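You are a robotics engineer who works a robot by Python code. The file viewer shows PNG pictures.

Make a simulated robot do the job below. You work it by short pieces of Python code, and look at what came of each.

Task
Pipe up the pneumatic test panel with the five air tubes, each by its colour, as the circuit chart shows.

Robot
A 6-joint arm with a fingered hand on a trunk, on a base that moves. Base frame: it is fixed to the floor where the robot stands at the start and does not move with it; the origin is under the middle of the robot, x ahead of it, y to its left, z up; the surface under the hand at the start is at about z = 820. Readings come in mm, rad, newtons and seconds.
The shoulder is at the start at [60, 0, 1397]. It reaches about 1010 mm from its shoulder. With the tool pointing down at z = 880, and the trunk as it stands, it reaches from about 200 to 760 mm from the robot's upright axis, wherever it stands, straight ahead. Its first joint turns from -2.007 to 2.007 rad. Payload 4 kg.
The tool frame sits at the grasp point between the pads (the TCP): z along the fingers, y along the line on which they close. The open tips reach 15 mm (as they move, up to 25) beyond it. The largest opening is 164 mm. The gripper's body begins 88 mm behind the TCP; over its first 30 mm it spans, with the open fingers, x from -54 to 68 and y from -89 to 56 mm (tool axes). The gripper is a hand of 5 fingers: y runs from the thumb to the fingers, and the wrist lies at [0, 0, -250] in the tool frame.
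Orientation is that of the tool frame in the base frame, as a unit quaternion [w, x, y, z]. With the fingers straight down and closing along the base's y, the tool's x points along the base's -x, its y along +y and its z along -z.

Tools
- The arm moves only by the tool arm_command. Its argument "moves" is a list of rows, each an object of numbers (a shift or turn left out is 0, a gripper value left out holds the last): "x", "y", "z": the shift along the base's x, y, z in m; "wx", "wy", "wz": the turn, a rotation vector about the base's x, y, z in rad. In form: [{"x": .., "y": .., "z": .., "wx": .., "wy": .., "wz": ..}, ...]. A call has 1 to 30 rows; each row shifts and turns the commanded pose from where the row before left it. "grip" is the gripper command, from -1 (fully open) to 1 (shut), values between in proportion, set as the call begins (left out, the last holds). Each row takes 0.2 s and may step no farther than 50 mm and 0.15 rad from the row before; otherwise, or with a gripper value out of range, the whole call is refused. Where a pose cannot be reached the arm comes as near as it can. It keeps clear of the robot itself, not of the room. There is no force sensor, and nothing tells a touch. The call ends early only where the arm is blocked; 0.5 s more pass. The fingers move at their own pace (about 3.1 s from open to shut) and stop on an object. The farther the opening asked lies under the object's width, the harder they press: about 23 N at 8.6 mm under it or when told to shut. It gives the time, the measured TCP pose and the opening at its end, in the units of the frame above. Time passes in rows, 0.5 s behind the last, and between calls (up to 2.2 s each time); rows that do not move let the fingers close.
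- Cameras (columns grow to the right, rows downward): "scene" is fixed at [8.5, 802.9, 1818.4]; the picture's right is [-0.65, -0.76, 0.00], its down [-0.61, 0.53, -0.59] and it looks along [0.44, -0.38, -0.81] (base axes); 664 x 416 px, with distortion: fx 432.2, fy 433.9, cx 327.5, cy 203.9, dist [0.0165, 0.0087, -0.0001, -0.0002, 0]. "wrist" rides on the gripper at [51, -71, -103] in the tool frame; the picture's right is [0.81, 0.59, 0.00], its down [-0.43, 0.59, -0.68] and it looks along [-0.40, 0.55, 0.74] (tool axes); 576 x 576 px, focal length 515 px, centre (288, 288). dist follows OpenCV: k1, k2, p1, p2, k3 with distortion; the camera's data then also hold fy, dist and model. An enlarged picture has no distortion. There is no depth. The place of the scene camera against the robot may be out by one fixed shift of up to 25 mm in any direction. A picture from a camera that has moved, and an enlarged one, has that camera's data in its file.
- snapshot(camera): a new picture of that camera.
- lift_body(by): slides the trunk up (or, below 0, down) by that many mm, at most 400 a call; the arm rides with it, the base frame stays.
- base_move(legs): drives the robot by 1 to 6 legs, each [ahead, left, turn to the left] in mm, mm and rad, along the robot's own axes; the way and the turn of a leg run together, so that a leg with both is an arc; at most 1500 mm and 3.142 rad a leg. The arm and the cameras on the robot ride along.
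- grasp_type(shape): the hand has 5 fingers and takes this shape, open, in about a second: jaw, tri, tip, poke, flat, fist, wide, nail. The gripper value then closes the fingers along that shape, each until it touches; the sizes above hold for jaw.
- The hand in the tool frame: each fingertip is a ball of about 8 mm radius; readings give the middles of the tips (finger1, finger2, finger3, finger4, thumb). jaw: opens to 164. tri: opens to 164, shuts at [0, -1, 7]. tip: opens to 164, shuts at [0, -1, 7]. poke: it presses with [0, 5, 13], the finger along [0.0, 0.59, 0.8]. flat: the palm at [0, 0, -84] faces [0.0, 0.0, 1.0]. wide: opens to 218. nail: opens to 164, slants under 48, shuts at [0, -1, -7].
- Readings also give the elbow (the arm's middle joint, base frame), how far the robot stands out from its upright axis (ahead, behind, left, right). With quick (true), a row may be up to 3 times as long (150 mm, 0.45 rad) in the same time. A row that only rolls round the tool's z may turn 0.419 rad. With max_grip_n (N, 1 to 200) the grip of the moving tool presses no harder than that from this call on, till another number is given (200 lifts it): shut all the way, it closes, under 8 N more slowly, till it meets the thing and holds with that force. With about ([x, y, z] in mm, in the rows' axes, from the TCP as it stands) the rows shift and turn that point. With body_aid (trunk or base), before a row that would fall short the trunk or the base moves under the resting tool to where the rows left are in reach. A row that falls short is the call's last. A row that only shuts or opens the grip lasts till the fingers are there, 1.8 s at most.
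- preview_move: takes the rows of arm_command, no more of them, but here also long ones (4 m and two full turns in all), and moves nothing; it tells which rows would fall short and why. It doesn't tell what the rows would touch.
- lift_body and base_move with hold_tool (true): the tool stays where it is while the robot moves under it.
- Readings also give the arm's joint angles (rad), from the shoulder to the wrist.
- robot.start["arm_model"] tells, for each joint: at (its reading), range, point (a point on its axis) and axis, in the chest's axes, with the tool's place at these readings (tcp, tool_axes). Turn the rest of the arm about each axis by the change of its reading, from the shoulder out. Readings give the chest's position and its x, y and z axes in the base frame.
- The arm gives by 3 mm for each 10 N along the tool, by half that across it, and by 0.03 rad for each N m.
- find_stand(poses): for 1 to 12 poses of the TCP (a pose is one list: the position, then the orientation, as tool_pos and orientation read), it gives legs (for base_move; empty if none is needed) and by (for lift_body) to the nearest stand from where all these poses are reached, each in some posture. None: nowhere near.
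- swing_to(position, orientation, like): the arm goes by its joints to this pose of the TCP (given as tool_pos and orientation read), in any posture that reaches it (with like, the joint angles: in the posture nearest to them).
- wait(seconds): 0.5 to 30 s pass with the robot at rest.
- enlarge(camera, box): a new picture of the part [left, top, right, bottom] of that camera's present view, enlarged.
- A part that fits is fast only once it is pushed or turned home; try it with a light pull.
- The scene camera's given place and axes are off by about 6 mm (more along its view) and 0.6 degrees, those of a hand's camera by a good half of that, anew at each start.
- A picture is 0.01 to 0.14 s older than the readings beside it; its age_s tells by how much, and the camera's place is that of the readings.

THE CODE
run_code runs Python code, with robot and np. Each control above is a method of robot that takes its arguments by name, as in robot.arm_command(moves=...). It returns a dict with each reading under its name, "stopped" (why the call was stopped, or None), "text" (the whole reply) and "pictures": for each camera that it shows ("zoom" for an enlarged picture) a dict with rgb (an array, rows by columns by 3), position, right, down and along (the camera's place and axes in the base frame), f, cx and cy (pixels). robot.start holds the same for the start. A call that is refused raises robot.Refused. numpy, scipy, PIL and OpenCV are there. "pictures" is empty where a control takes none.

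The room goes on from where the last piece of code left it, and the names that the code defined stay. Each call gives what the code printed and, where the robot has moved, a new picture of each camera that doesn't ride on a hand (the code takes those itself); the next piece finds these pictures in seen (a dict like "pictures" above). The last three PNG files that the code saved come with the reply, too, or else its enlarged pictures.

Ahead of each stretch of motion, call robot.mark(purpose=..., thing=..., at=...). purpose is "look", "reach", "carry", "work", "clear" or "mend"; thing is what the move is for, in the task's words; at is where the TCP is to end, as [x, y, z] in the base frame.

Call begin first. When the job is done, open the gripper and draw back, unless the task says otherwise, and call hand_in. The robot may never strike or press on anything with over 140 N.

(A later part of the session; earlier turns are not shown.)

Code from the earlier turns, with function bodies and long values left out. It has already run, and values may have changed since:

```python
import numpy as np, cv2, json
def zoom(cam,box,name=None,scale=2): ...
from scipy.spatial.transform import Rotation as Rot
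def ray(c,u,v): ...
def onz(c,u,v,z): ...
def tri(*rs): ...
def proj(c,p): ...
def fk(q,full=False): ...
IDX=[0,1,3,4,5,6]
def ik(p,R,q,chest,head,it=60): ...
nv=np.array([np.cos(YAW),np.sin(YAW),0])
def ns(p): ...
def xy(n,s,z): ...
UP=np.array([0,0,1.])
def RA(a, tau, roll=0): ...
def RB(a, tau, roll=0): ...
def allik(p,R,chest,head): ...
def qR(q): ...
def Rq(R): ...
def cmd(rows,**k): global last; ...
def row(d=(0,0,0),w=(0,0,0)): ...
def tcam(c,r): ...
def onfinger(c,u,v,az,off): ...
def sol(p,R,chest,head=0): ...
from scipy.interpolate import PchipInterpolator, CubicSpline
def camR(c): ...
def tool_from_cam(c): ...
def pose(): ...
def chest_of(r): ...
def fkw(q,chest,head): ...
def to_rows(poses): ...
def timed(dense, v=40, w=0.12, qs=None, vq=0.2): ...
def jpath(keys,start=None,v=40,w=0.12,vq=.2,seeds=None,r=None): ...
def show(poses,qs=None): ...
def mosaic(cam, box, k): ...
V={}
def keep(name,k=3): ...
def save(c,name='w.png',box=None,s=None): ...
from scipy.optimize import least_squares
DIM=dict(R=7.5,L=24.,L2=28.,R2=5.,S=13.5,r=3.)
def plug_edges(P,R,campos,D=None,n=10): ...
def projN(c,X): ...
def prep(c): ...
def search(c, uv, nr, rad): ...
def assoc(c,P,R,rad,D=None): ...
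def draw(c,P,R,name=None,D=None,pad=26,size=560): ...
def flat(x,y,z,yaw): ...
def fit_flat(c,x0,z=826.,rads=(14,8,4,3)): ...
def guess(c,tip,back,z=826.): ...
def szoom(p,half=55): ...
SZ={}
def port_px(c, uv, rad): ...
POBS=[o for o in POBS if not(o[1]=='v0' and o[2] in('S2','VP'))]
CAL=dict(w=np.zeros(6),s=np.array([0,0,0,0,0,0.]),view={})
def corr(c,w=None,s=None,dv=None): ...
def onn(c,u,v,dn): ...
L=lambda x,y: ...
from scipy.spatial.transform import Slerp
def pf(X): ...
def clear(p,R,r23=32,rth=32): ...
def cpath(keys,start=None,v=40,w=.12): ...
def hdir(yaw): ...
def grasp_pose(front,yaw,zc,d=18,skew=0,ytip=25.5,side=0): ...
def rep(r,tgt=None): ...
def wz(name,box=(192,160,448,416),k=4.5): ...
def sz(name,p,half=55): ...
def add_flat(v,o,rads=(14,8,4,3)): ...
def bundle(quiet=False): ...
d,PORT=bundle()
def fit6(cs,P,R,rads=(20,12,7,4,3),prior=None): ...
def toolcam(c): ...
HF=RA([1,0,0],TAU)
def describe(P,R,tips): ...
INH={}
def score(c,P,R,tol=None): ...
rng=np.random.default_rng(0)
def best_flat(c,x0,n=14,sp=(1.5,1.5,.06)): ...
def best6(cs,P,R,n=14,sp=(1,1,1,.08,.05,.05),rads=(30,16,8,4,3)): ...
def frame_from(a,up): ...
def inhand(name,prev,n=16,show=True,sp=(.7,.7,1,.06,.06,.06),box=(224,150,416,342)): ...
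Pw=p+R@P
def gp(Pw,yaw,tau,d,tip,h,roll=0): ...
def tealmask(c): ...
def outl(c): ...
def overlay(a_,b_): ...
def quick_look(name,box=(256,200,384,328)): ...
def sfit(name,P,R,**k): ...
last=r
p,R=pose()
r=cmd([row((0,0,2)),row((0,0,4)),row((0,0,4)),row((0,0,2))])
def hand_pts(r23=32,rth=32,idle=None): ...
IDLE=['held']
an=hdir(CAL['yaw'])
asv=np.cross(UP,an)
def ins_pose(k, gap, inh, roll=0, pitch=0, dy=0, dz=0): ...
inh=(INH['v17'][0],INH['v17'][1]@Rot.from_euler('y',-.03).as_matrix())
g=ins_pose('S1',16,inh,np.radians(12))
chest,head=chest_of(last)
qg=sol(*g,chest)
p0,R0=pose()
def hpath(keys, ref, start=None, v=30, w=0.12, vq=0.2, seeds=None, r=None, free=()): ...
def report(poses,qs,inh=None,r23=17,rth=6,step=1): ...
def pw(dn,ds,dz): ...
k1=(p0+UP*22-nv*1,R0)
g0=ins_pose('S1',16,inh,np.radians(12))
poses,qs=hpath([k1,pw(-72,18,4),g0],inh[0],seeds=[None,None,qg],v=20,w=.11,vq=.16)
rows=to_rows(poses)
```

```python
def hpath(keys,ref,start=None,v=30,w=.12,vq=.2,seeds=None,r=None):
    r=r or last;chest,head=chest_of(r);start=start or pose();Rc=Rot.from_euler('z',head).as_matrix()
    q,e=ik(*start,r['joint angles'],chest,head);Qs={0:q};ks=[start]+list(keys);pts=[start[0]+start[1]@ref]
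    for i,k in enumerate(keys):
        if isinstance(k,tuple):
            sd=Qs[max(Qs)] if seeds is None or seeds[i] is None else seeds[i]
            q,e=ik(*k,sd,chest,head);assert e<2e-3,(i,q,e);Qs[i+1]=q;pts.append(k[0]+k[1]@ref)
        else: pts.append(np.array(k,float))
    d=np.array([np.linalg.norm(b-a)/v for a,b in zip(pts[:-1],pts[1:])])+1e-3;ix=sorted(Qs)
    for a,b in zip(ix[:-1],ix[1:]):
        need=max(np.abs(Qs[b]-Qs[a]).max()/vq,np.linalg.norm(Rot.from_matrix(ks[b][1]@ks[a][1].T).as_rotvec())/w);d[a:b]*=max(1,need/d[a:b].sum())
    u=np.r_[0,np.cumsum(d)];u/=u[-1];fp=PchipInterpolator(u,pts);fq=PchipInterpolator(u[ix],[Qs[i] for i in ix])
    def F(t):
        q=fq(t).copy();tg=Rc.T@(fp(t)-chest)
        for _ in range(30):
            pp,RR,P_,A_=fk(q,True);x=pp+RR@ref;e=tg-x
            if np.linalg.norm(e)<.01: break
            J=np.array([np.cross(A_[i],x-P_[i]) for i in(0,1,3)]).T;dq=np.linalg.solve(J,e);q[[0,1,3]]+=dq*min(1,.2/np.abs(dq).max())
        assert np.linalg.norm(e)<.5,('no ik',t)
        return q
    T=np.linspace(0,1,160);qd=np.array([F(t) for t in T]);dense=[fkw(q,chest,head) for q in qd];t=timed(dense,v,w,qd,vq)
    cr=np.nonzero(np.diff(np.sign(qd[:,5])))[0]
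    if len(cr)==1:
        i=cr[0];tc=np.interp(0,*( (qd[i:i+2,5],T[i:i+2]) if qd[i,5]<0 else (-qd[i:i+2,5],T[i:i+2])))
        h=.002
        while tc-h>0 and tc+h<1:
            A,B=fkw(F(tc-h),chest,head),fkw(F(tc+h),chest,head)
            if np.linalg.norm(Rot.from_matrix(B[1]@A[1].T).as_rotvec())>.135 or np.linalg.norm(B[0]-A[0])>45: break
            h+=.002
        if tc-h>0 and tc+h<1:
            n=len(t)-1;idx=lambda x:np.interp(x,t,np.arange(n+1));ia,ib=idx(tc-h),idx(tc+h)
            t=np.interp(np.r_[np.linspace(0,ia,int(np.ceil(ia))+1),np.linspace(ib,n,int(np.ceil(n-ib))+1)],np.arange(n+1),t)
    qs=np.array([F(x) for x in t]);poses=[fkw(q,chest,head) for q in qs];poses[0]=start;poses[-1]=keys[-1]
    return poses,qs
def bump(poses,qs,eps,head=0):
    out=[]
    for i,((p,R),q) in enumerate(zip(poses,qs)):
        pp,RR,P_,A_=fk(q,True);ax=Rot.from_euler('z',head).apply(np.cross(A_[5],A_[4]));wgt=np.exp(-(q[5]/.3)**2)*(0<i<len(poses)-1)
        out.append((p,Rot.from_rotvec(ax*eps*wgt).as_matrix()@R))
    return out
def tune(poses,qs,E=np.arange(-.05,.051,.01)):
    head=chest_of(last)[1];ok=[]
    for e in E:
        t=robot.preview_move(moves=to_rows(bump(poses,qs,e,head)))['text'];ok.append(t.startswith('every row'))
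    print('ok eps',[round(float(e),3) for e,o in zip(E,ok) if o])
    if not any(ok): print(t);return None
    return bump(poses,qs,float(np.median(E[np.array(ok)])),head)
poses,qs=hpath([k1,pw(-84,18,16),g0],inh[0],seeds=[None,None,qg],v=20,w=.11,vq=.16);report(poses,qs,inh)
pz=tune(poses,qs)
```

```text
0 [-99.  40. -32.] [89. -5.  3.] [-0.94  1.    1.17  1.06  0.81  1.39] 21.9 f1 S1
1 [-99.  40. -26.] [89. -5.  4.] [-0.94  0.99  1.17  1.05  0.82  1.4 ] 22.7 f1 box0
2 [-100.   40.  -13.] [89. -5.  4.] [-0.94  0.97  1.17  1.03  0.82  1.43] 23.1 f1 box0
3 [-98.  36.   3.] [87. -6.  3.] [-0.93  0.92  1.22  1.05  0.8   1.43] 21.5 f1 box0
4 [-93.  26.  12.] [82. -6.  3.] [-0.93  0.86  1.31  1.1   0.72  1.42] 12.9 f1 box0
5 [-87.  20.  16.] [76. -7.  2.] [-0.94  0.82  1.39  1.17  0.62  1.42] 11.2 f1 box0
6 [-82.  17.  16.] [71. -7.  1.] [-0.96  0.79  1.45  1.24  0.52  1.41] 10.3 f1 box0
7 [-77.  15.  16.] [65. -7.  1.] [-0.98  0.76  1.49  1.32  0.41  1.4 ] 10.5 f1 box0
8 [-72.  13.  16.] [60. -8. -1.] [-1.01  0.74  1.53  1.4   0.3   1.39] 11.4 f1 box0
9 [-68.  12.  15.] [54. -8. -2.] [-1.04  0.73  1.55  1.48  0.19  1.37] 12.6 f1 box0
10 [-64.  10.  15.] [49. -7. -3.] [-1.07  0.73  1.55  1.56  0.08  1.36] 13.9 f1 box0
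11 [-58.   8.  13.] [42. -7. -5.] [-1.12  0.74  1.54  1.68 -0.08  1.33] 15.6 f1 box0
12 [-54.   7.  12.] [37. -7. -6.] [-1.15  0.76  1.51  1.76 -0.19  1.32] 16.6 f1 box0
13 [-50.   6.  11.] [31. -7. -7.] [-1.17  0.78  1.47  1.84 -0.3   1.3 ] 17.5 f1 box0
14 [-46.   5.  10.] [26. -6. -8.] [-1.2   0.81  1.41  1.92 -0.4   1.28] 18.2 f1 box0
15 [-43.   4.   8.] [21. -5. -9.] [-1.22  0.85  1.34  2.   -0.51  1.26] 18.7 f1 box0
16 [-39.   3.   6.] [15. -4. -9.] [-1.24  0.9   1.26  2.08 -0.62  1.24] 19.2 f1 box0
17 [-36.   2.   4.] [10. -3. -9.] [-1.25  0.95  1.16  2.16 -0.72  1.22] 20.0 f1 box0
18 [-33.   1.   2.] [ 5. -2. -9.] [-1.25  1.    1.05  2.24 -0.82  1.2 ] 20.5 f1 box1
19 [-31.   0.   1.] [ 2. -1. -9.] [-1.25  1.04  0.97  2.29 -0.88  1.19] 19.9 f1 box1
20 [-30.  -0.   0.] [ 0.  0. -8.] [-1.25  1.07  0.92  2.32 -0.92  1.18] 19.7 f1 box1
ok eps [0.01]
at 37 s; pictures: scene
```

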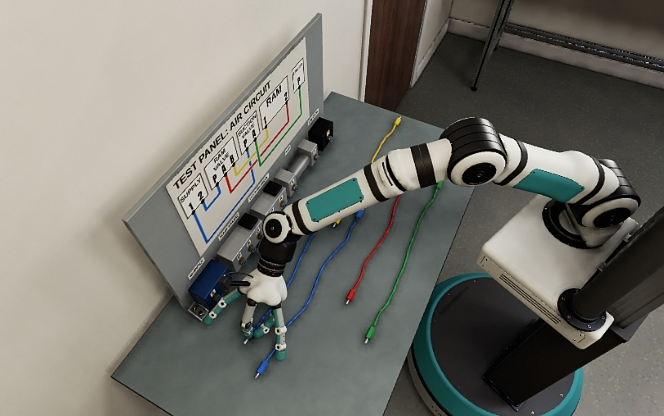

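```python
pz=tune(poses,qs,np.arange(0,.0201,.002))
robot.mark(purpose='carry',thing='blue air tube',at=g0[0].tolist())
r=cmd(to_rows(pz));p,R=rep(r,g0)
c=wz('v19',(128,40,416,376),4);save(c,'a.png');save(sz('s19',PORT['S1']-an*15,55),'b.png',s=2)
```

```text
ok eps [0.002, 0.004, 0.006, 0.008, 0.01, 0.012]
t 41.7 stop None tcp [681.29 491.34 891.  ] cam-tcp [680.43 490.46 892.78] w 20.0 q [-1.253, 1.047, 0.0, 0.948, 2.306, -0.918, 1.197]
 tips [12.0, 10.2, 4.4] [-11.0, 10.9, 4.1] [-0.5, -6.1, 0.8]
 err [-3.34 -0.01  0.28] rot(mrad) [-5.51 -0.63 -2.66]
at 42 s; pictures: scene, a.png, b.png
```

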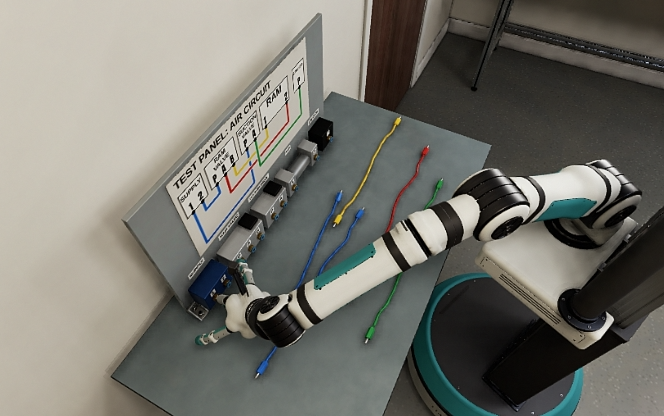

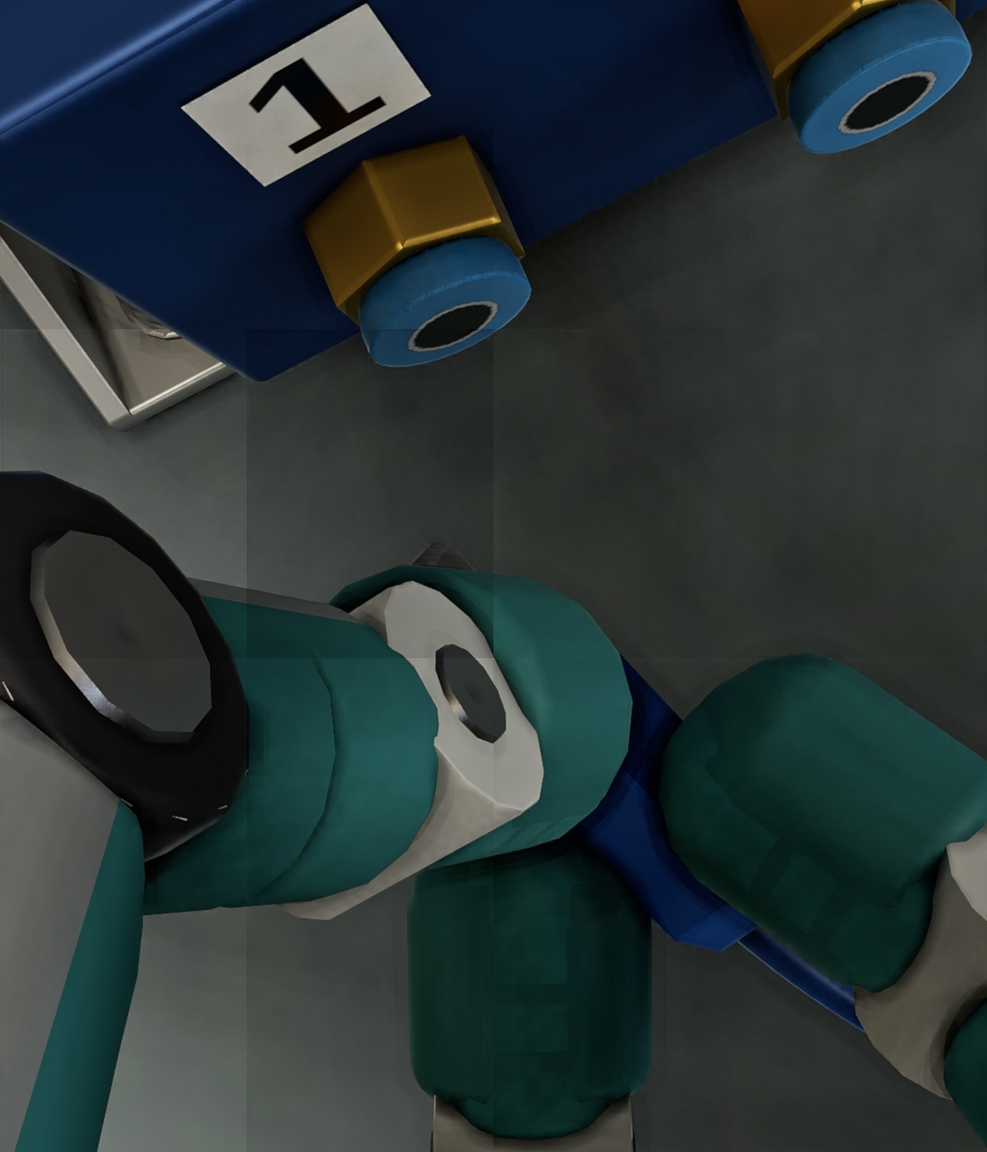

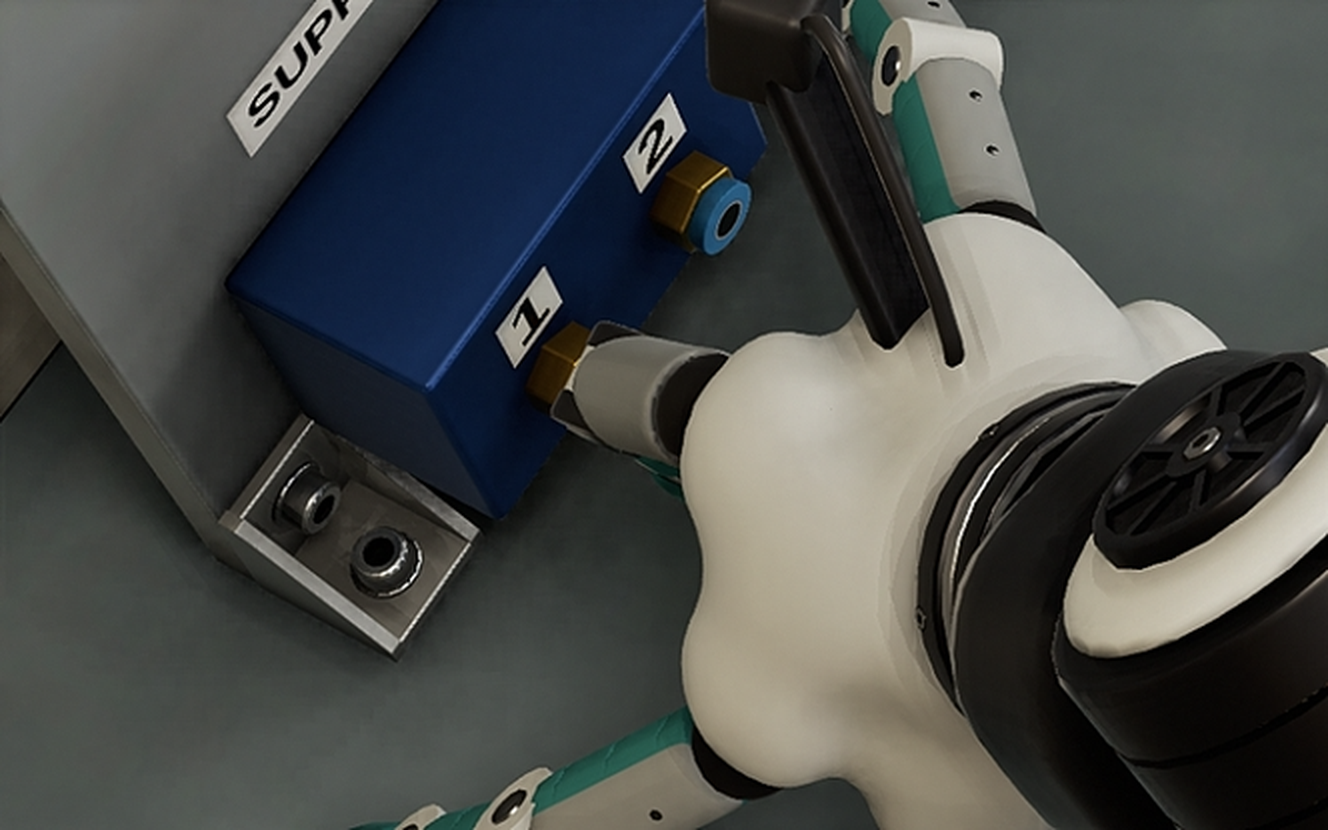

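```python
c=wz('v19b',(224,170,416,362),6)
def bright(im,g=.55): return (255*(im/255.)**g).astype(np.uint8)
save(bright(c['rgb']),'a.png');print(last['fingertips'])
```

```text
[[89.0, -29.2, 5.0], [12.0, 10.2, 4.4], [-11.0, 10.9, 4.1], [-88.2, -28.2, 5.4], [-0.5, -6.1, 0.8]]
at 42 s; pictures: a.png
```

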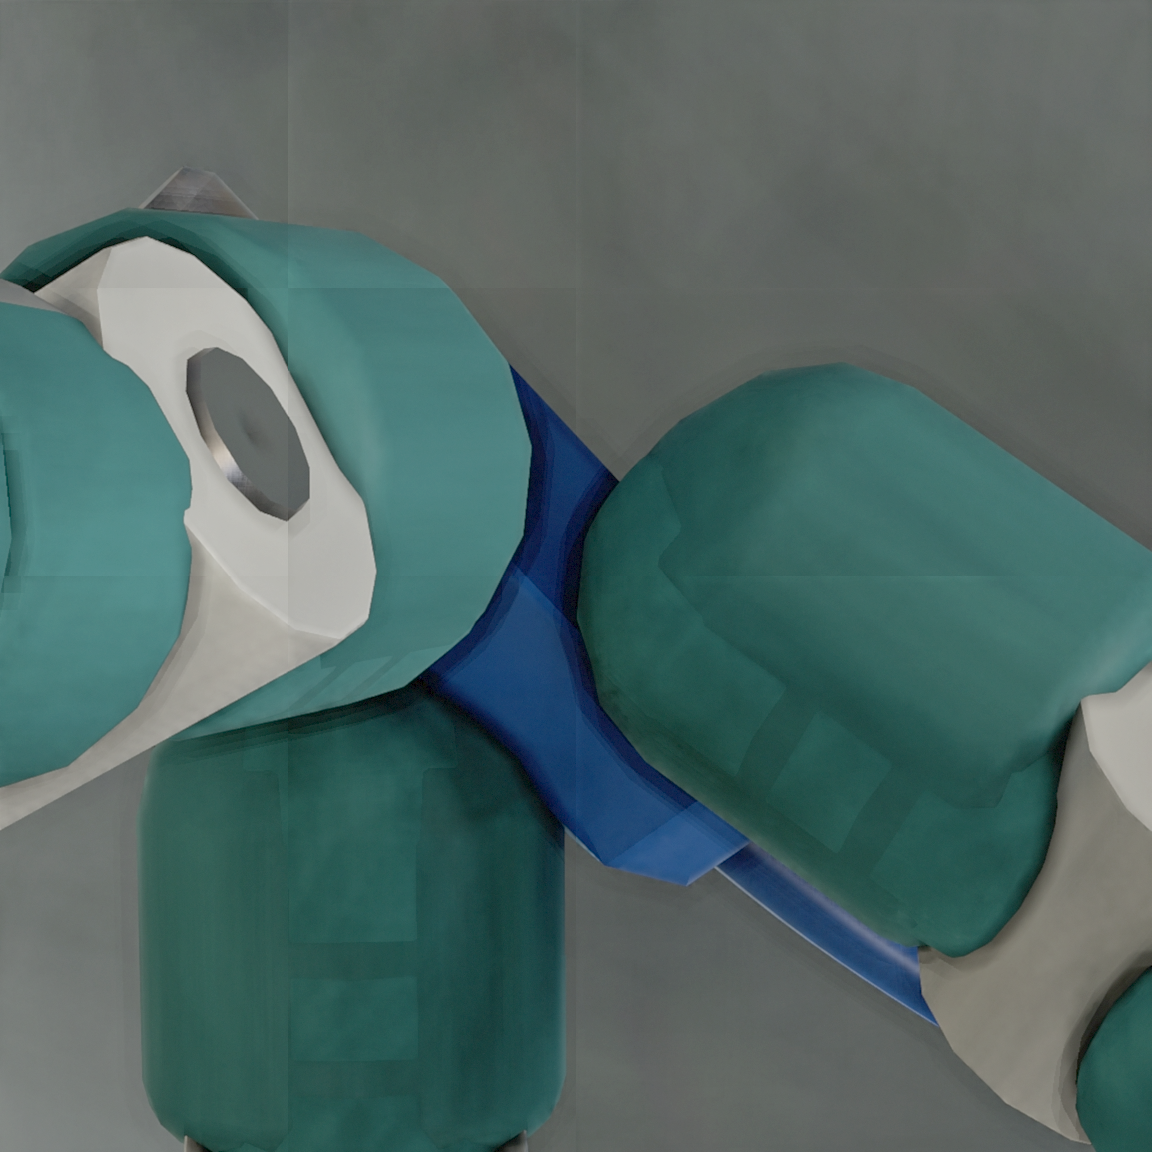

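```python
def hexpt(x,ang,r=7.5): return np.array([x,r*np.cos(np.radians(ang)),r*np.sin(np.radians(ang))])
def manual(c,P0,R0,pts=(),lines=(),stem=(),tipend=(),sig=1.5):
    def mk(x): R=R0@Rot.from_rotvec(x[3:]).as_matrix();return P0+R0@x[:3]-(R-R0)@[-15,0,0],R
    def f(x):
        P,R=mk(x);pr=lambda X:projN(c,np.atleast_2d(X)@R.T+P);o=[]
        def ln(A,B,uv):
            a,b=pr(A)[0],pr(B)[0];t=(b-a)/np.linalg.norm(b-a);return [np.cross(t,np.array(u)-a) for u in uv]
        for X,uv in pts: o+=list(pr(X)[0]-uv)
        for A,B,uv in lines: o+=ln(A,B,uv)
        cc=R.T@(c['position']-P);a0=np.arctan2(cc[2],cc[1]);da=np.arccos(3/np.hypot(cc[1],cc[2]))
        for sg,uv in stem: v=3*np.array([0,np.cos(a0+sg*da),np.sin(a0+sg*da)]);o+=ln(v,v+[13,0,0],uv)
        for uv in tipend:
            th=np.linspace(0,2*np.pi,60);ring=pr(np.c_[np.full(60,DIM['S']),2.3*np.cos(th),2.3*np.sin(th)]);t=pr([DIM['S'],0,0])[0]-pr([0,0,0])[0];t/=np.linalg.norm(t)
            o.append((np.array(uv)@t-(ring@t).max())*.5)
        return np.r_[np.array(o)/sig,x[:3]/4,x[3:]/.4]
    o=least_squares(f,np.zeros(6));return mk(o.x)+(o.fun[:-6].round(1),np.sqrt(np.diag(np.linalg.inv(o.jac.T@o.jac))))
ct=toolcam(V['v19b'])
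o=manual(ct,*INH['v17'],pts=[(hexpt(-24,60),(607,866)),(hexpt(-28,60,5),(688,885))],
 lines=[(hexpt(0,180),hexpt(-24,180),[(511,364),(619,482)]),(hexpt(0,120),hexpt(-24,120),[(516,570),(562,612)]),(hexpt(0,60),hexpt(-24,60),[(565,828)]),(hexpt(-24,60),hexpt(-24,120),[(697,800)]),(hexpt(-28,60,5),hexpt(-28,120,5),[(748,842)])],
 stem=[(1,[(218,177),(256,217)])],tipend=[(142,206),(182,170)])
print(o[2],o[3]);describe(o[0],o[1],last['fingertips']);INH['v19']=o[:2]
ct2=dict(ct);ct2['rgb']=bright(ct['rgb']);save(draw(ct2,o[0],o[1],size=1000),'a.png')
p,R=tool_from_cam(V['v19']);print(pf(p+R@(o[0]+o[1][:,0]*13.5)),Rot.from_matrix(R@o[1]).as_euler('ZYX',degrees=True)-[np.degrees(CAL['yaw']),0,0])
c=corr(V['v19'])
for k in('S1','S2'):
    uv=proj(c,PORT[k]);print(k,uv,port_px(c,uv,150))
```

```text
[-0.8 -0.7 -0.4  0.7 -1.7 -0.5  1.6 -1.3  2.4 -0.2 -1.2 -0.3 -0.2 -0.3 -0.8] [0.04 0.13 0.36 0.01 0.02 0.01]
front(level frame) [ 12.95   2.91 -11.01] tip [24.73  5.24 -4.83] yaw,pitch(down+),roll [ 11.2  -27.24  -8.41]
   finger 1 in plug frame [-16.88 -12.63   7.55]
   finger 2 in plug frame [-13.66  10.12   8.88]
   finger 4 in plug frame [-0.74 -3.28 16.87]
[[-20.61   8.88   8.27]] [ 18.17 -18.78 -19.64]
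S1 [514.36 363.85] (array([528.06, 380.81]), 3729.0)
S2 [1020.08  101.15] (array([1035.73,  119.61]), 4332.0)
at 42 s; pictures: a.png
```

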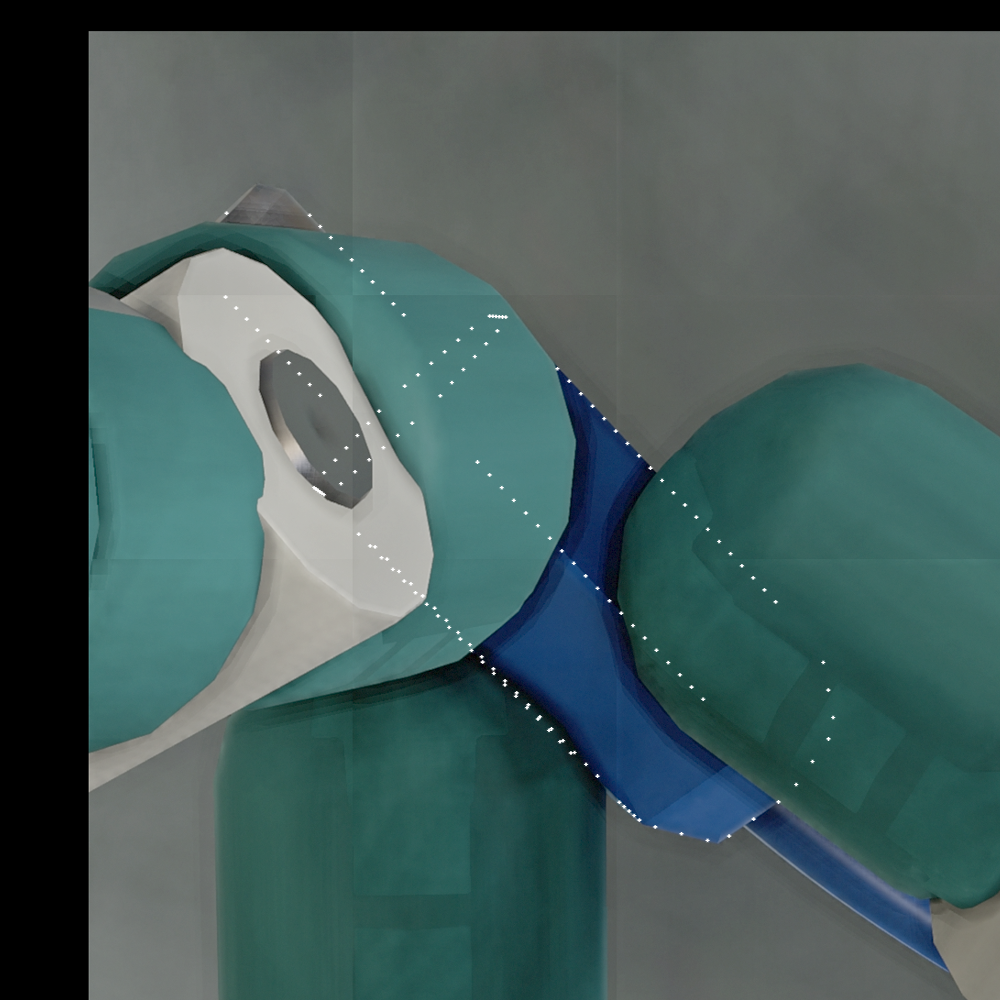

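```python
for k in('S1','S2'):
    c=corr(V['v19']);o=port_px(c,proj(c,PORT[k]),150);POBS.append(('w','v19',k,o[0]))
c=corr(SZ['s19']);o=port_px(c,proj(c,PORT['S2']),30);POBS.append(('s','s19','S2',o[0]))
VALL=V;V={k:VALL[k] for k in('v0','v1','v2','v3','v4','v19')};d,PORT=bundle();V=VALL
an=hdir(CAL['yaw']);asv=np.cross(UP,an)
w=robot.snapshot(camera='wrist')['pictures']['wrist'];save(bright(w['rgb'],.7),'a.png',s=2)
zoom('scene',[230,180,400,400],'b',2)
```

```text
w [-1.154, -1.553, 0.888, 4.27, -1.738, -0.84] +- [0.77 0.77 1.2  2.28 1.87 3.18]
s [16.338, -7.383, -7.611, 6.821, 2.433, -8.967] +- [4.1  3.94 3.32 3.75 4.34 3.5 ]
line [-11.944, 718.519, 876.414] +- [3.71 1.96 1.24]
zt 827.863 +- 1.18
sc [0.998, 1.0] +- [0. 0.]
ps [494.565, 454.475, 389.57, 349.623, 309.602, 241.679, 197.853, 137.26, 13.428, -69.243] +- [2.45 2.44 2.49 2.5  2.53 2.59 2.64 2.72 3.08 3.37]
v0 [ 0.14 -0.32  0.05 -0.42 -0.25 -0.46]
v1 [-0.4   0.33  0.09  0.33  0.18  1.17]
v19 [ 0.5   0.25  0.13 -0.07 -0.08  0.32]
v2 [-0.38 -0.22 -0.6  -0.33  0.41 -0.28]
v3 [ 0.83 -0.82 -0.12  0.16 -0.18 -0.37]
v4 [-0.47  0.71  0.34  0.04  0.17 -0.01]
b1 [628.59 509.39 827.86] 89.24024496776357 [0.46 0.53 0.  ]
b2 [569.95 575.48 827.86] 86.98753083065289 [0.51 0.64 0.  ]
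r [466.63 334.63 827.86] 88.97968136006159 [0.99 0.74 0.01]
cost 53.864270680463335 1607
at 42 s; pictures: a.png, b.png
```

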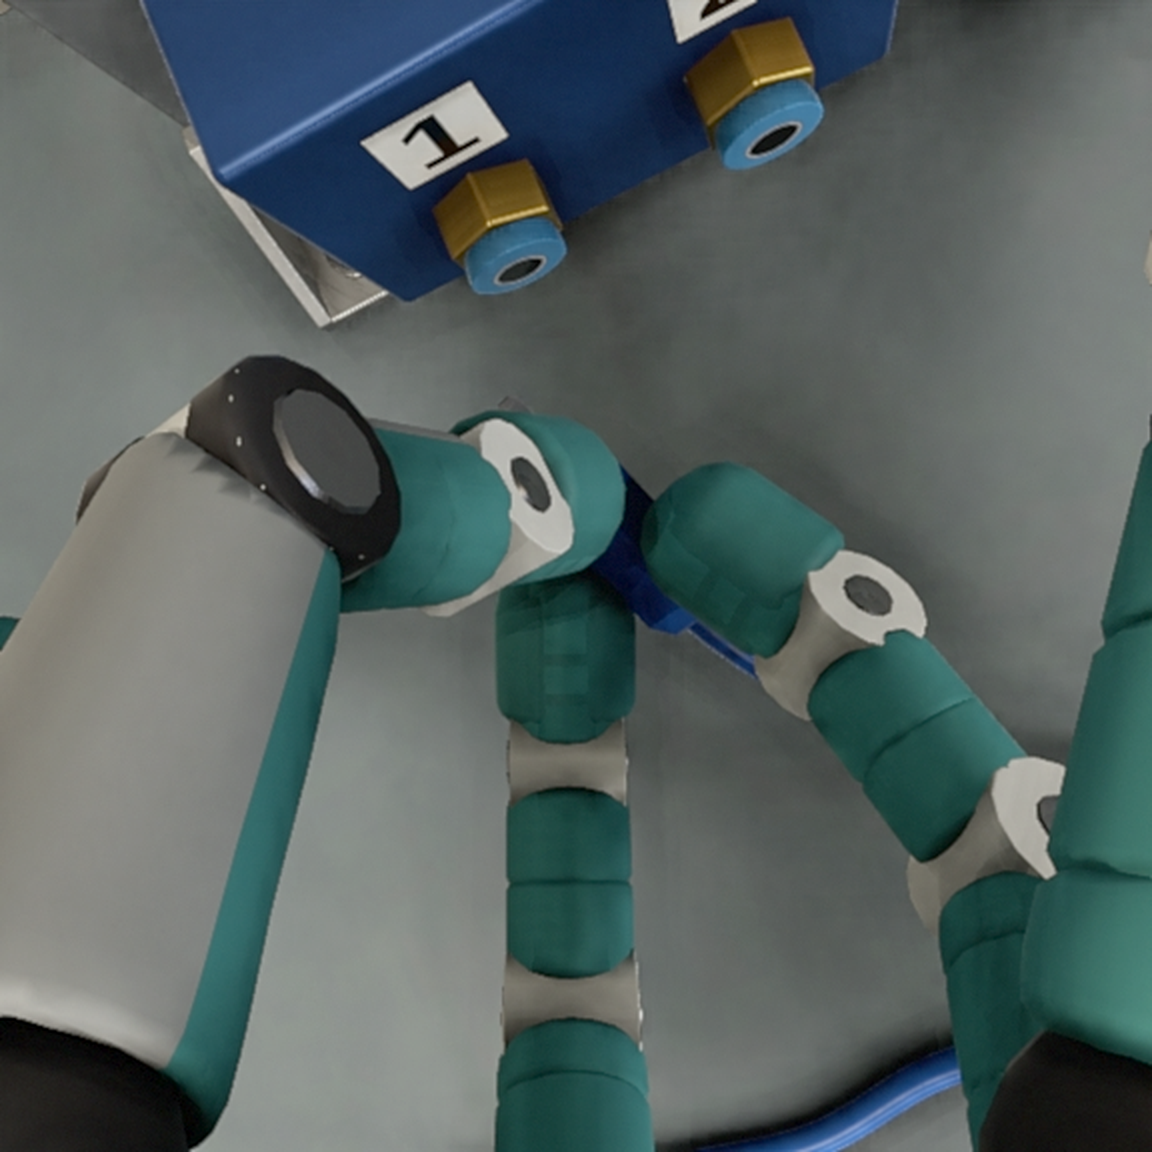

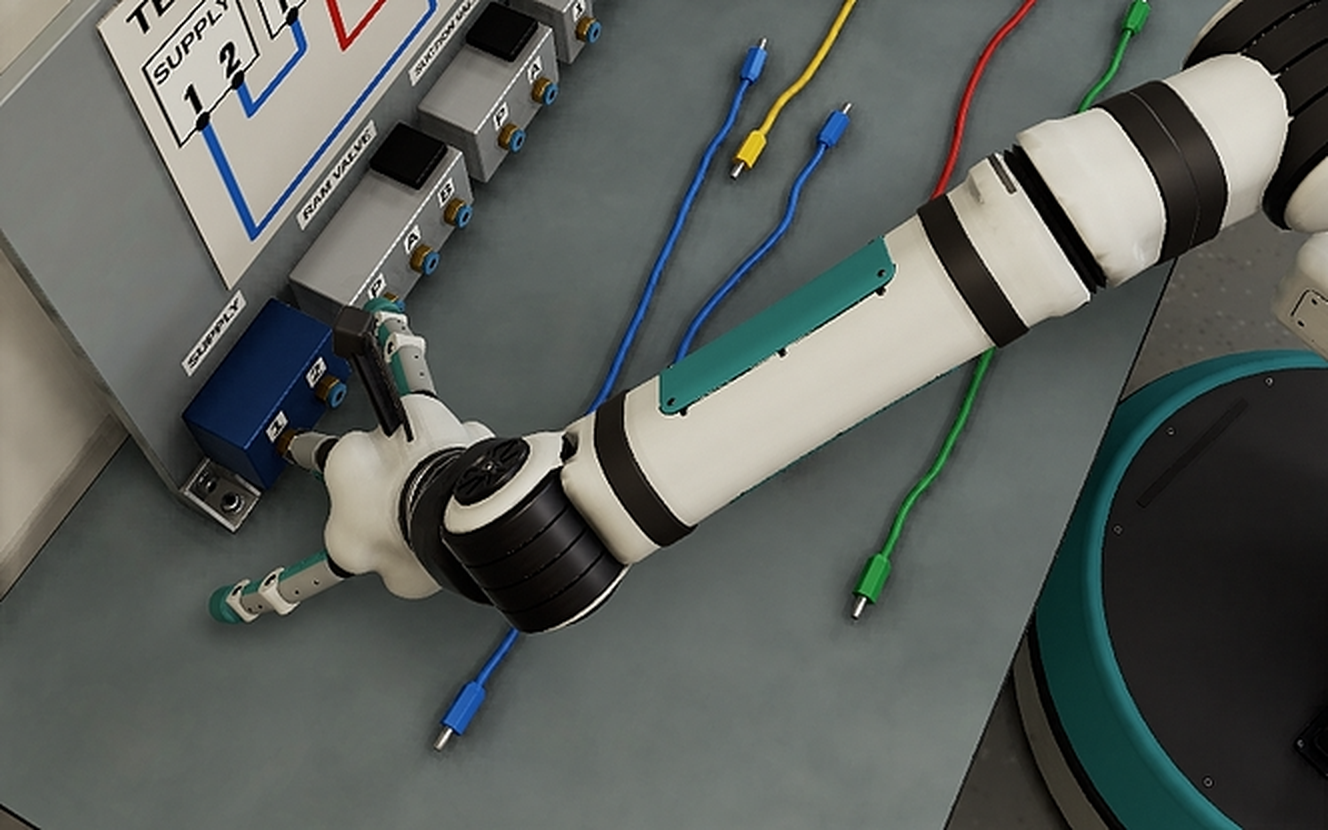

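```python
Rg=RA(hdir(CAL['yaw']+np.radians(6)),np.radians(40));tipc=np.array([0.5,10.5,4.2])
pin=pw(-72,6,0);pin[2]=CAL['zt']+2.2;pg=pin-Rg@tipc
print(ik(pg,Rg,last['joint angles'],*chest_of(last)))
poses=cpath([(pg+UP*16,Rg),(pg+UP*5,Rg)],v=12,w=.06)
for P_ in poses: print(pf(P_[0]+P_[1]@tipc)[0].round(0),*clear(*P_,17,6))
rows=to_rows(poses)+[row((0,0,-3)),row((0,0,-3)),row((0,0,-2))];print(robot.preview_move(moves=rows)['text'])
robot.mark(purpose='mend',thing='blue air tube',at=pg.tolist())
r=cmd(rows);p,R=rep(r,(pg,Rg))
c=wz('v20',(224,170,416,362),6);save(bright(c['rgb']),'a.png')
```

```text
(array([-1.23,  0.98,  0.  ,  1.2 ,  2.26, -0.61,  1.41]), np.float64(8.363006621733704e-07))
[-49.   1.   7.] 22.5 f1 box1
[-52.   2.   4.] 23.4 f1 box1
[-58.   3.  -1.] 26.6 f1 box1
[-65.   4. -10.] 28.8 f1 VP
[-70.   5. -19.] 27.1 f1 VP
[-72.   6. -30.] 26.9 f1 VP
[-72.   6. -37.] 28.0 f1 VP
[-72.   6. -41.] 29.0 f1 VP
every row is in reach
fingertips at the last pose, as now bent (base frame): [[491.0, 637.0, 850.0], [428.0, 692.0, 825.0], [418.0, 712.0, 825.0], [410.0, 796.0, 850.0], [432.0, 707.0, 838.0]]
t 44.2 stop None tcp [659.61 495.86 838.1 ] cam-tcp [659.82 493.75 838.48] w 18.9 q [-1.229, 0.974, 0.0, 1.213, 2.241, -0.59, 1.428]
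 tips [12.1, 6.0, 1.7] [-9.8, 7.8, 2.0] [0.3, -6.0, 2.0]
 err [ 2.1  -0.05 -1.55] rot(mrad) [ 6.44 -2.96  4.02]
at 44 s; pictures: scene, a.png
```

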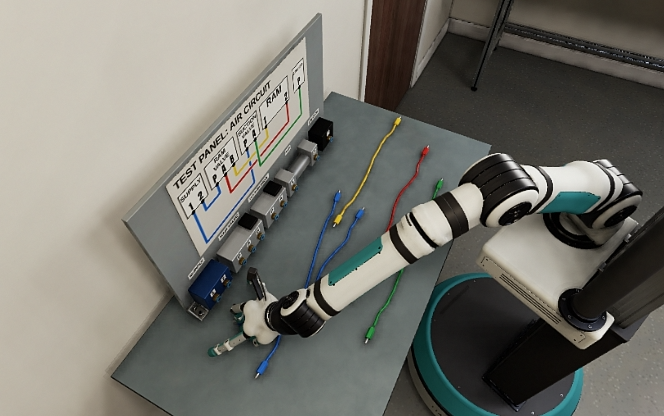

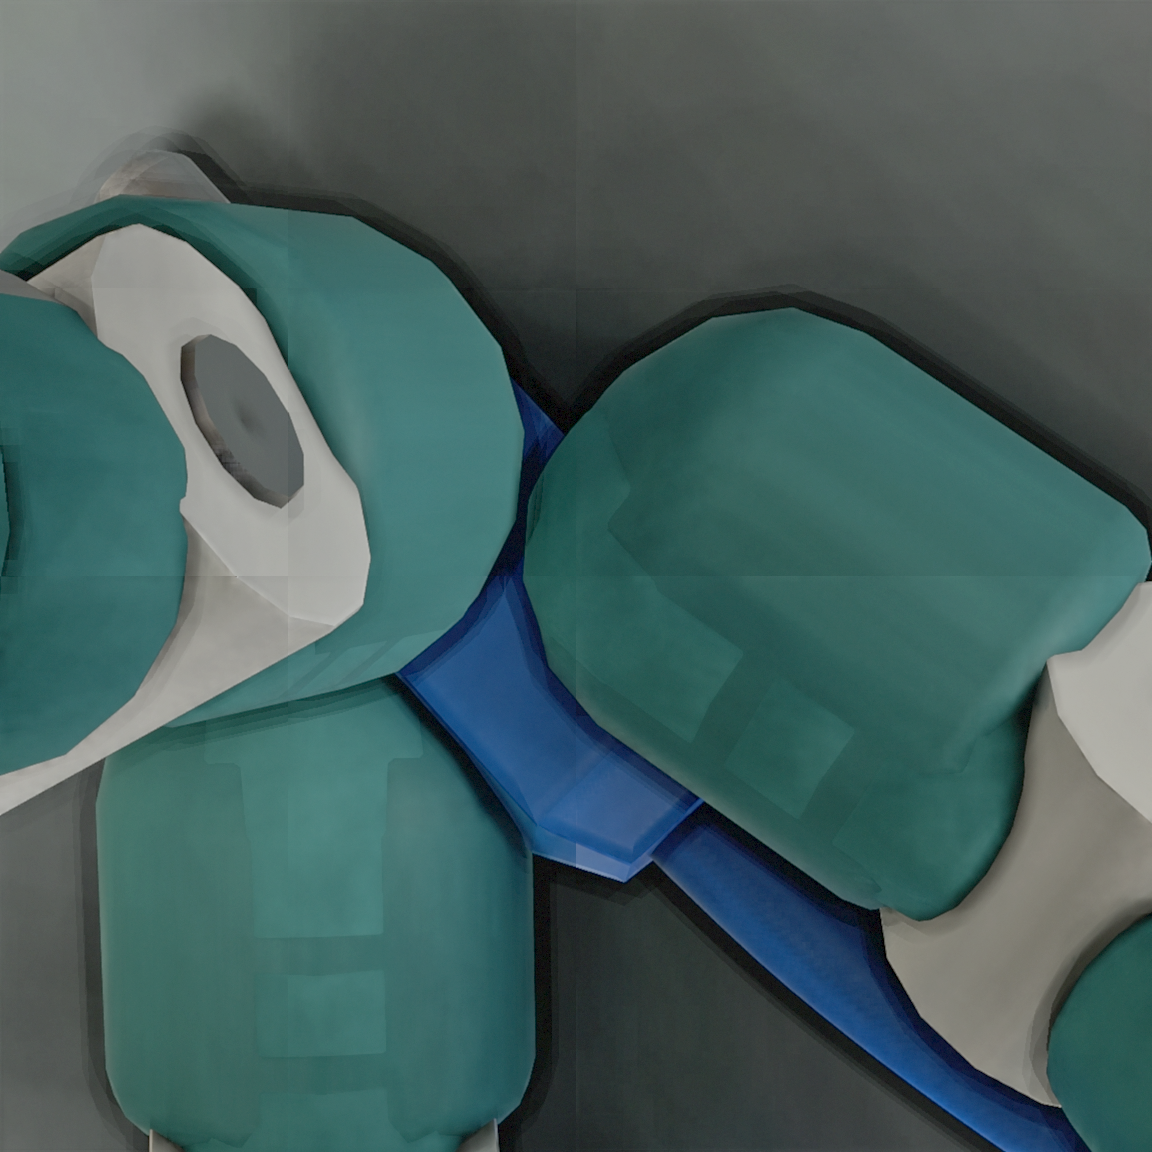

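```python
ct=toolcam(V['v20']);p,R=tool_from_cam(V['v20'])
Rw=frame_from(hdir(CAL['yaw']+np.radians(20)),UP);Pw0=p+R@[0,7,2]+Rw[:,0]*15;Pw0[2]=CAL['zt']
o=manual(ct,R.T@(Pw0-p),R.T@Rw,pts=[(hexpt(-28,0,5),(626,881)),(hexpt(-28,60,5),(634,862)),(hexpt(-24,60),(538,822))],
 lines=[(hexpt(0,180),hexpt(-24,180),[(513,379),(563,433)]),(hexpt(0,60),hexpt(-24,60),[(410,678)]),(hexpt(-28,0,5),hexpt(-24,0),[(540,854)]),(hexpt(-28,60,5),hexpt(-28,120,5),[(700,802)])],
 stem=[(1,[(192,162),(229,202)])],tipend=[(128,162)])
print(o[2],o[3]);describe(o[0],o[1],last['fingertips']);INH['v20']=o[:2]
print(pf(p+R@o[0]),(p+R@o[0])[2],Rot.from_matrix(R@o[1]).as_euler('ZYX',degrees=True)-[np.degrees(CAL['yaw']),0,0])
ct2=dict(ct);ct2['rgb']=bright(ct['rgb']);save(draw(ct2,o[0],o[1],size=900),'a.png')
```

```text
[ 0.6  0.4 -0.4  0.3  1.4  0.5 -0.4 -0.4  0.3  0.3  1.7 -0.4 -0.2 -0.7] [0.07 0.18 0.47 0.01 0.01 0.  ]
front(level frame) [ 15.79   4.61 -11.  ] tip [28.66  8.43 -9.62] yaw,pitch(down+),roll [16.5  -5.84 -2.29]
   finger 1 in plug frame [-21.95 -11.03   7.29]
   finger 2 in plug frame [-16.87  10.32   6.09]
   finger 4 in plug frame [-9.72 -2.41 15.01]
[[-50.86  13.26 -50.7 ]] 825.7147461703892 [22.65  0.58 -0.03]
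at 44 s; pictures: a.png
```

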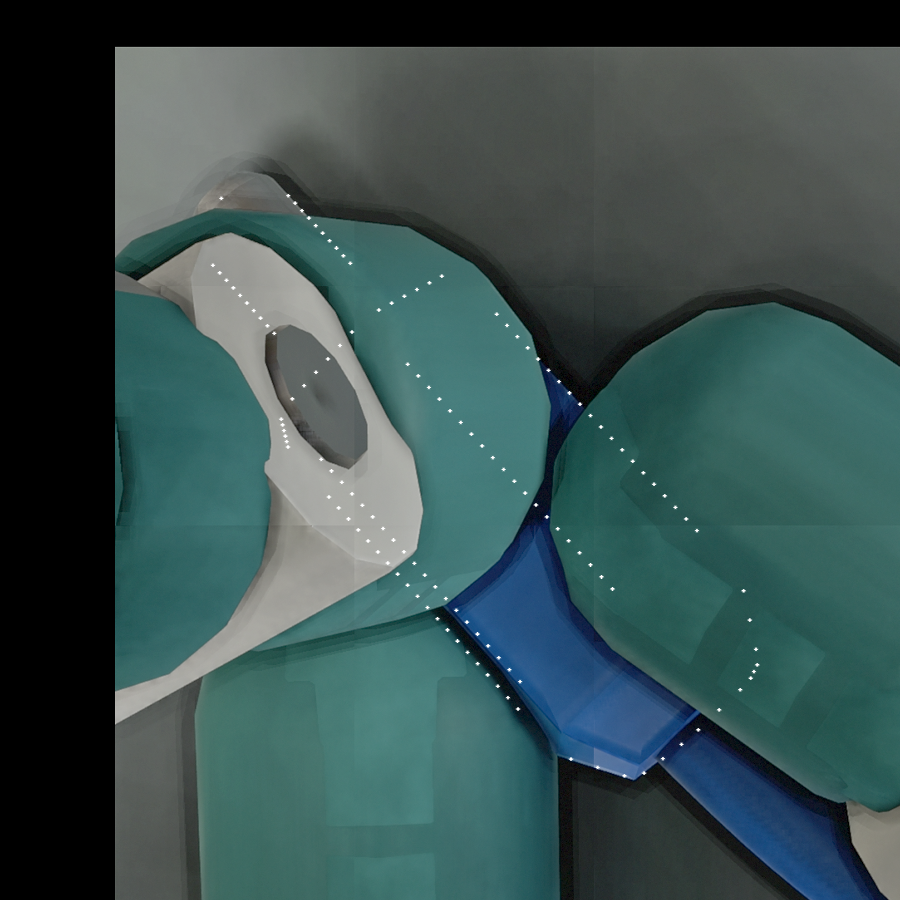

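```python
def bestflat_tool(v,x0=None,n=20):
    # plug lying level: free x,y,z,yaw, in the tool frame of that picture
    c=toolcam(V[v]);prep(c);p,R=tool_from_cam(V[v]);best=None
    for i in range(n):
        x=np.array(x0,float)+(rng.normal(size=4)*[1.2,1.2,1.5,.04] if i else 0)
        mk=lambda x:(HF.T@x[:3],R.T@Rot.from_euler('z',np.arctan2(*(R@HF.T)[[1,0],0])+x[3]).as_matrix())
        try:
            for rad in(30,14,7,3):
                X,m,nr,w_=assoc(c,*mk(x),rad)
                def f(y): P,Rr=mk(y);return ((projN(c,X@Rr.T+P)-m)*nr).sum(1)*w_
                o=least_squares(f,x,loss='soft_l1',x_scale=[1,1,1,.05]);x=o.x
        except Exception: continue
        sc=score(c,*mk(x))
        if best is None or sc>best[0]: best=(sc,np.median(np.abs(o.fun)))+mk(x)
    return best
for v,x0 in(('v5',[6.5,-1,-25,-.1]),('v8',[7.4,-2,-23.6,-.1]),('v11',[10.7,1.5,-23.7,0]),('v14',[12.6,.4,-20.7,0]),('v15',[8,-1,-23.5,0])):
    o=bestflat_tool(v,x0,8 if v!='v15' else 25);p,R=tool_from_cam(V[v]);print(v,round(o[0],1),round(o[1],2),HF@o[2],'world z',(p+R@o[2])[2].round(2),[ (o[3].T@(V[v]['tips'][i]-o[2])).round(1) for i in(1,2)])
INH['v15']=o[2:]
save(bright(V['v15']['rgb']),'a.png',s=.9)
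```

```text
v5 87.1 0.11 [  7.06  -0.97 -24.79] world z 827.13 [array([-17.2, -20. ,   2.9]), array([-22.1,  17.5,   3.1])]
v8 83.5 0.13 [  8.    -1.98 -23.51] world z 828.6 [array([-18.2, -18.7,   1.9]), array([-22.1,  17.6,   2.1])]
v11 86.2 0.09 [ 11.31   1.7  -23.49] world z 828.08 [array([-23.7, -19.3,   2.4]), array([-22.9,  15.7,   1.9])]
v14 51.6 0.19 [ 13.2    0.7  -20.63] world z 826.88 [array([-18.1, -11.1,   5. ]), array([-17.8,  10.6,   5.1])]
v15 73.3 0.12 [  8.01   0.02 -24.31] world z 827.4 [array([-22.6, -15.6,   1.9]), array([-22.8,  14.2,   3.9])]
at 44 s; pictures: a.png
```

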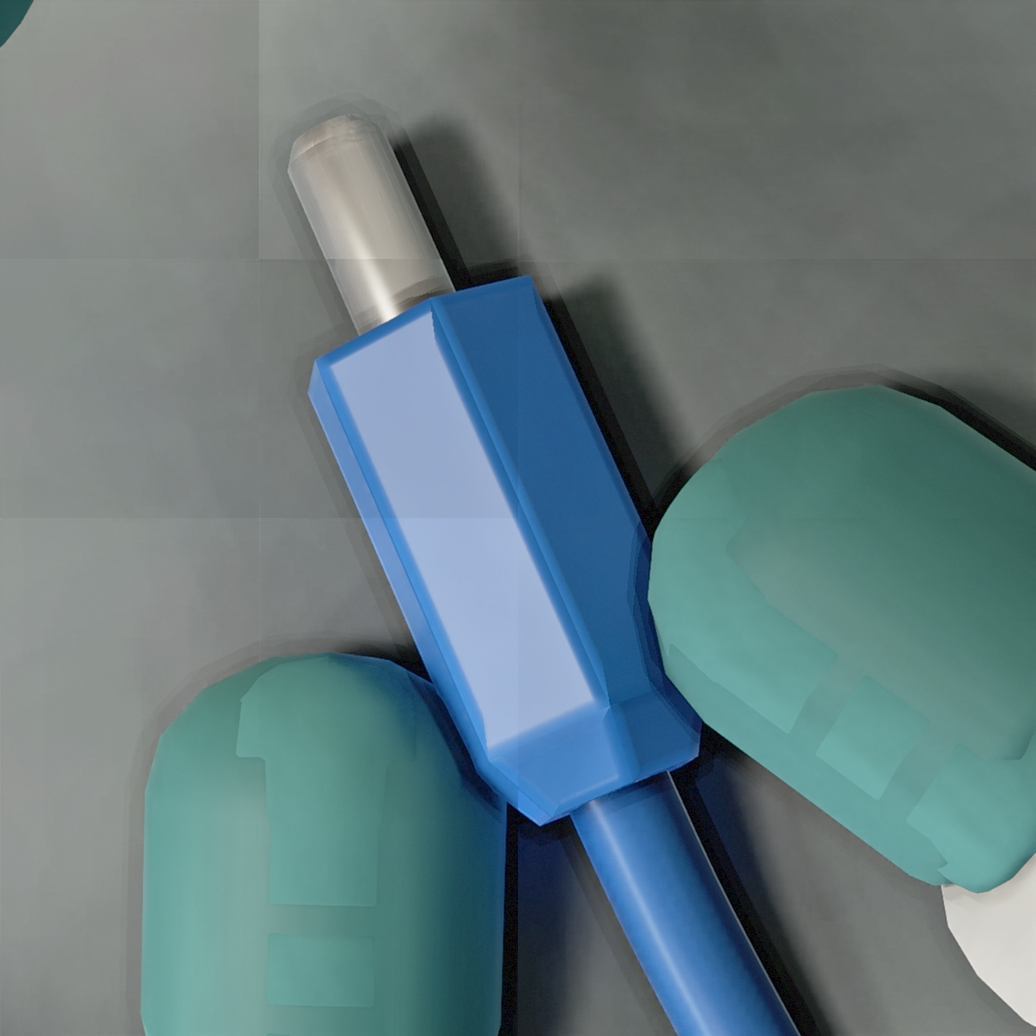

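```python
p0,R0=pose();tipc=np.array([0.5,10.0,4.0])
R1=RA(hdir(CAL['yaw']+np.radians(20)),np.radians(35));pin=pw(-100,4,0);pin[2]=CAL['zt']+6.5;p1=pin-R1@tipc
print(ik(p1,R1,last['joint angles'],*chest_of(last)))
pm=(p0+p1)/2+UP*5
poses=cpath([(pm,Slerp([0,1],Rot.from_matrix([R0,R1]))(.5).as_matrix()),(p1+UP*1.5,R1)],v=10,w=.06)
rows=to_rows(poses);print(robot.preview_move(moves=rows)['text'])
robot.mark(purpose='mend',thing='blue air tube',at=p1.tolist())
r=cmd(rows);p,R=rep(r,(p1,R1))
IDLE[0]='wide';print(clear(p+UP*9,R,31,31))
a=hdir(CAL['yaw']+np.radians(20))
r=cmd([row(UP*4+a*3),row(UP*4+a*3),row(UP*2+a*2)],grip=0.42);p,R=rep(r)
c=wz('v21',(224,170,416,362),6);save(bright(c['rgb']),'a.png')
```

```text
(array([-1.2 ,  0.89,  0.  ,  1.33,  2.49, -0.45,  1.  ]), np.float64(2.1570375832618755e-05))
every row is in reach
fingertips at the last pose, as now bent (base frame): [[479.0, 644.0, 854.0], [405.0, 682.0, 836.0], [389.0, 699.0, 834.0], [362.0, 778.0, 853.0], [405.0, 697.0, 843.0]]
t 46.1 stop None tcp [631.79 495.3  843.2 ] cam-tcp [631.84 494.06 845.56] w 14.9 q [-1.203, 0.874, 0.0, 1.344, 2.471, -0.457, 1.026]
 tips [12.5, 11.4, 7.4] [-11.2, 12.0, 7.9] [0.4, -15.8, 6.7]
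 err [2.01 0.5  2.18] rot(mrad) [-5.29 -1.43 -4.31]
(np.float64(23.1), 'f1', 'VP')
t 47.4 stop None tcp [637.48 499.26 852.5 ] cam-tcp [636.55 497.54 853.53] w 55.5 q [-1.199, 0.88, 0.0, 1.307, 2.515, -0.482, 0.974]
 tips [13.4, 35.1, 3.8] [-16.5, 33.8, 4.6] [-0.4, -30.7, 7.0]
at 48 s; pictures: scene, a.png
```

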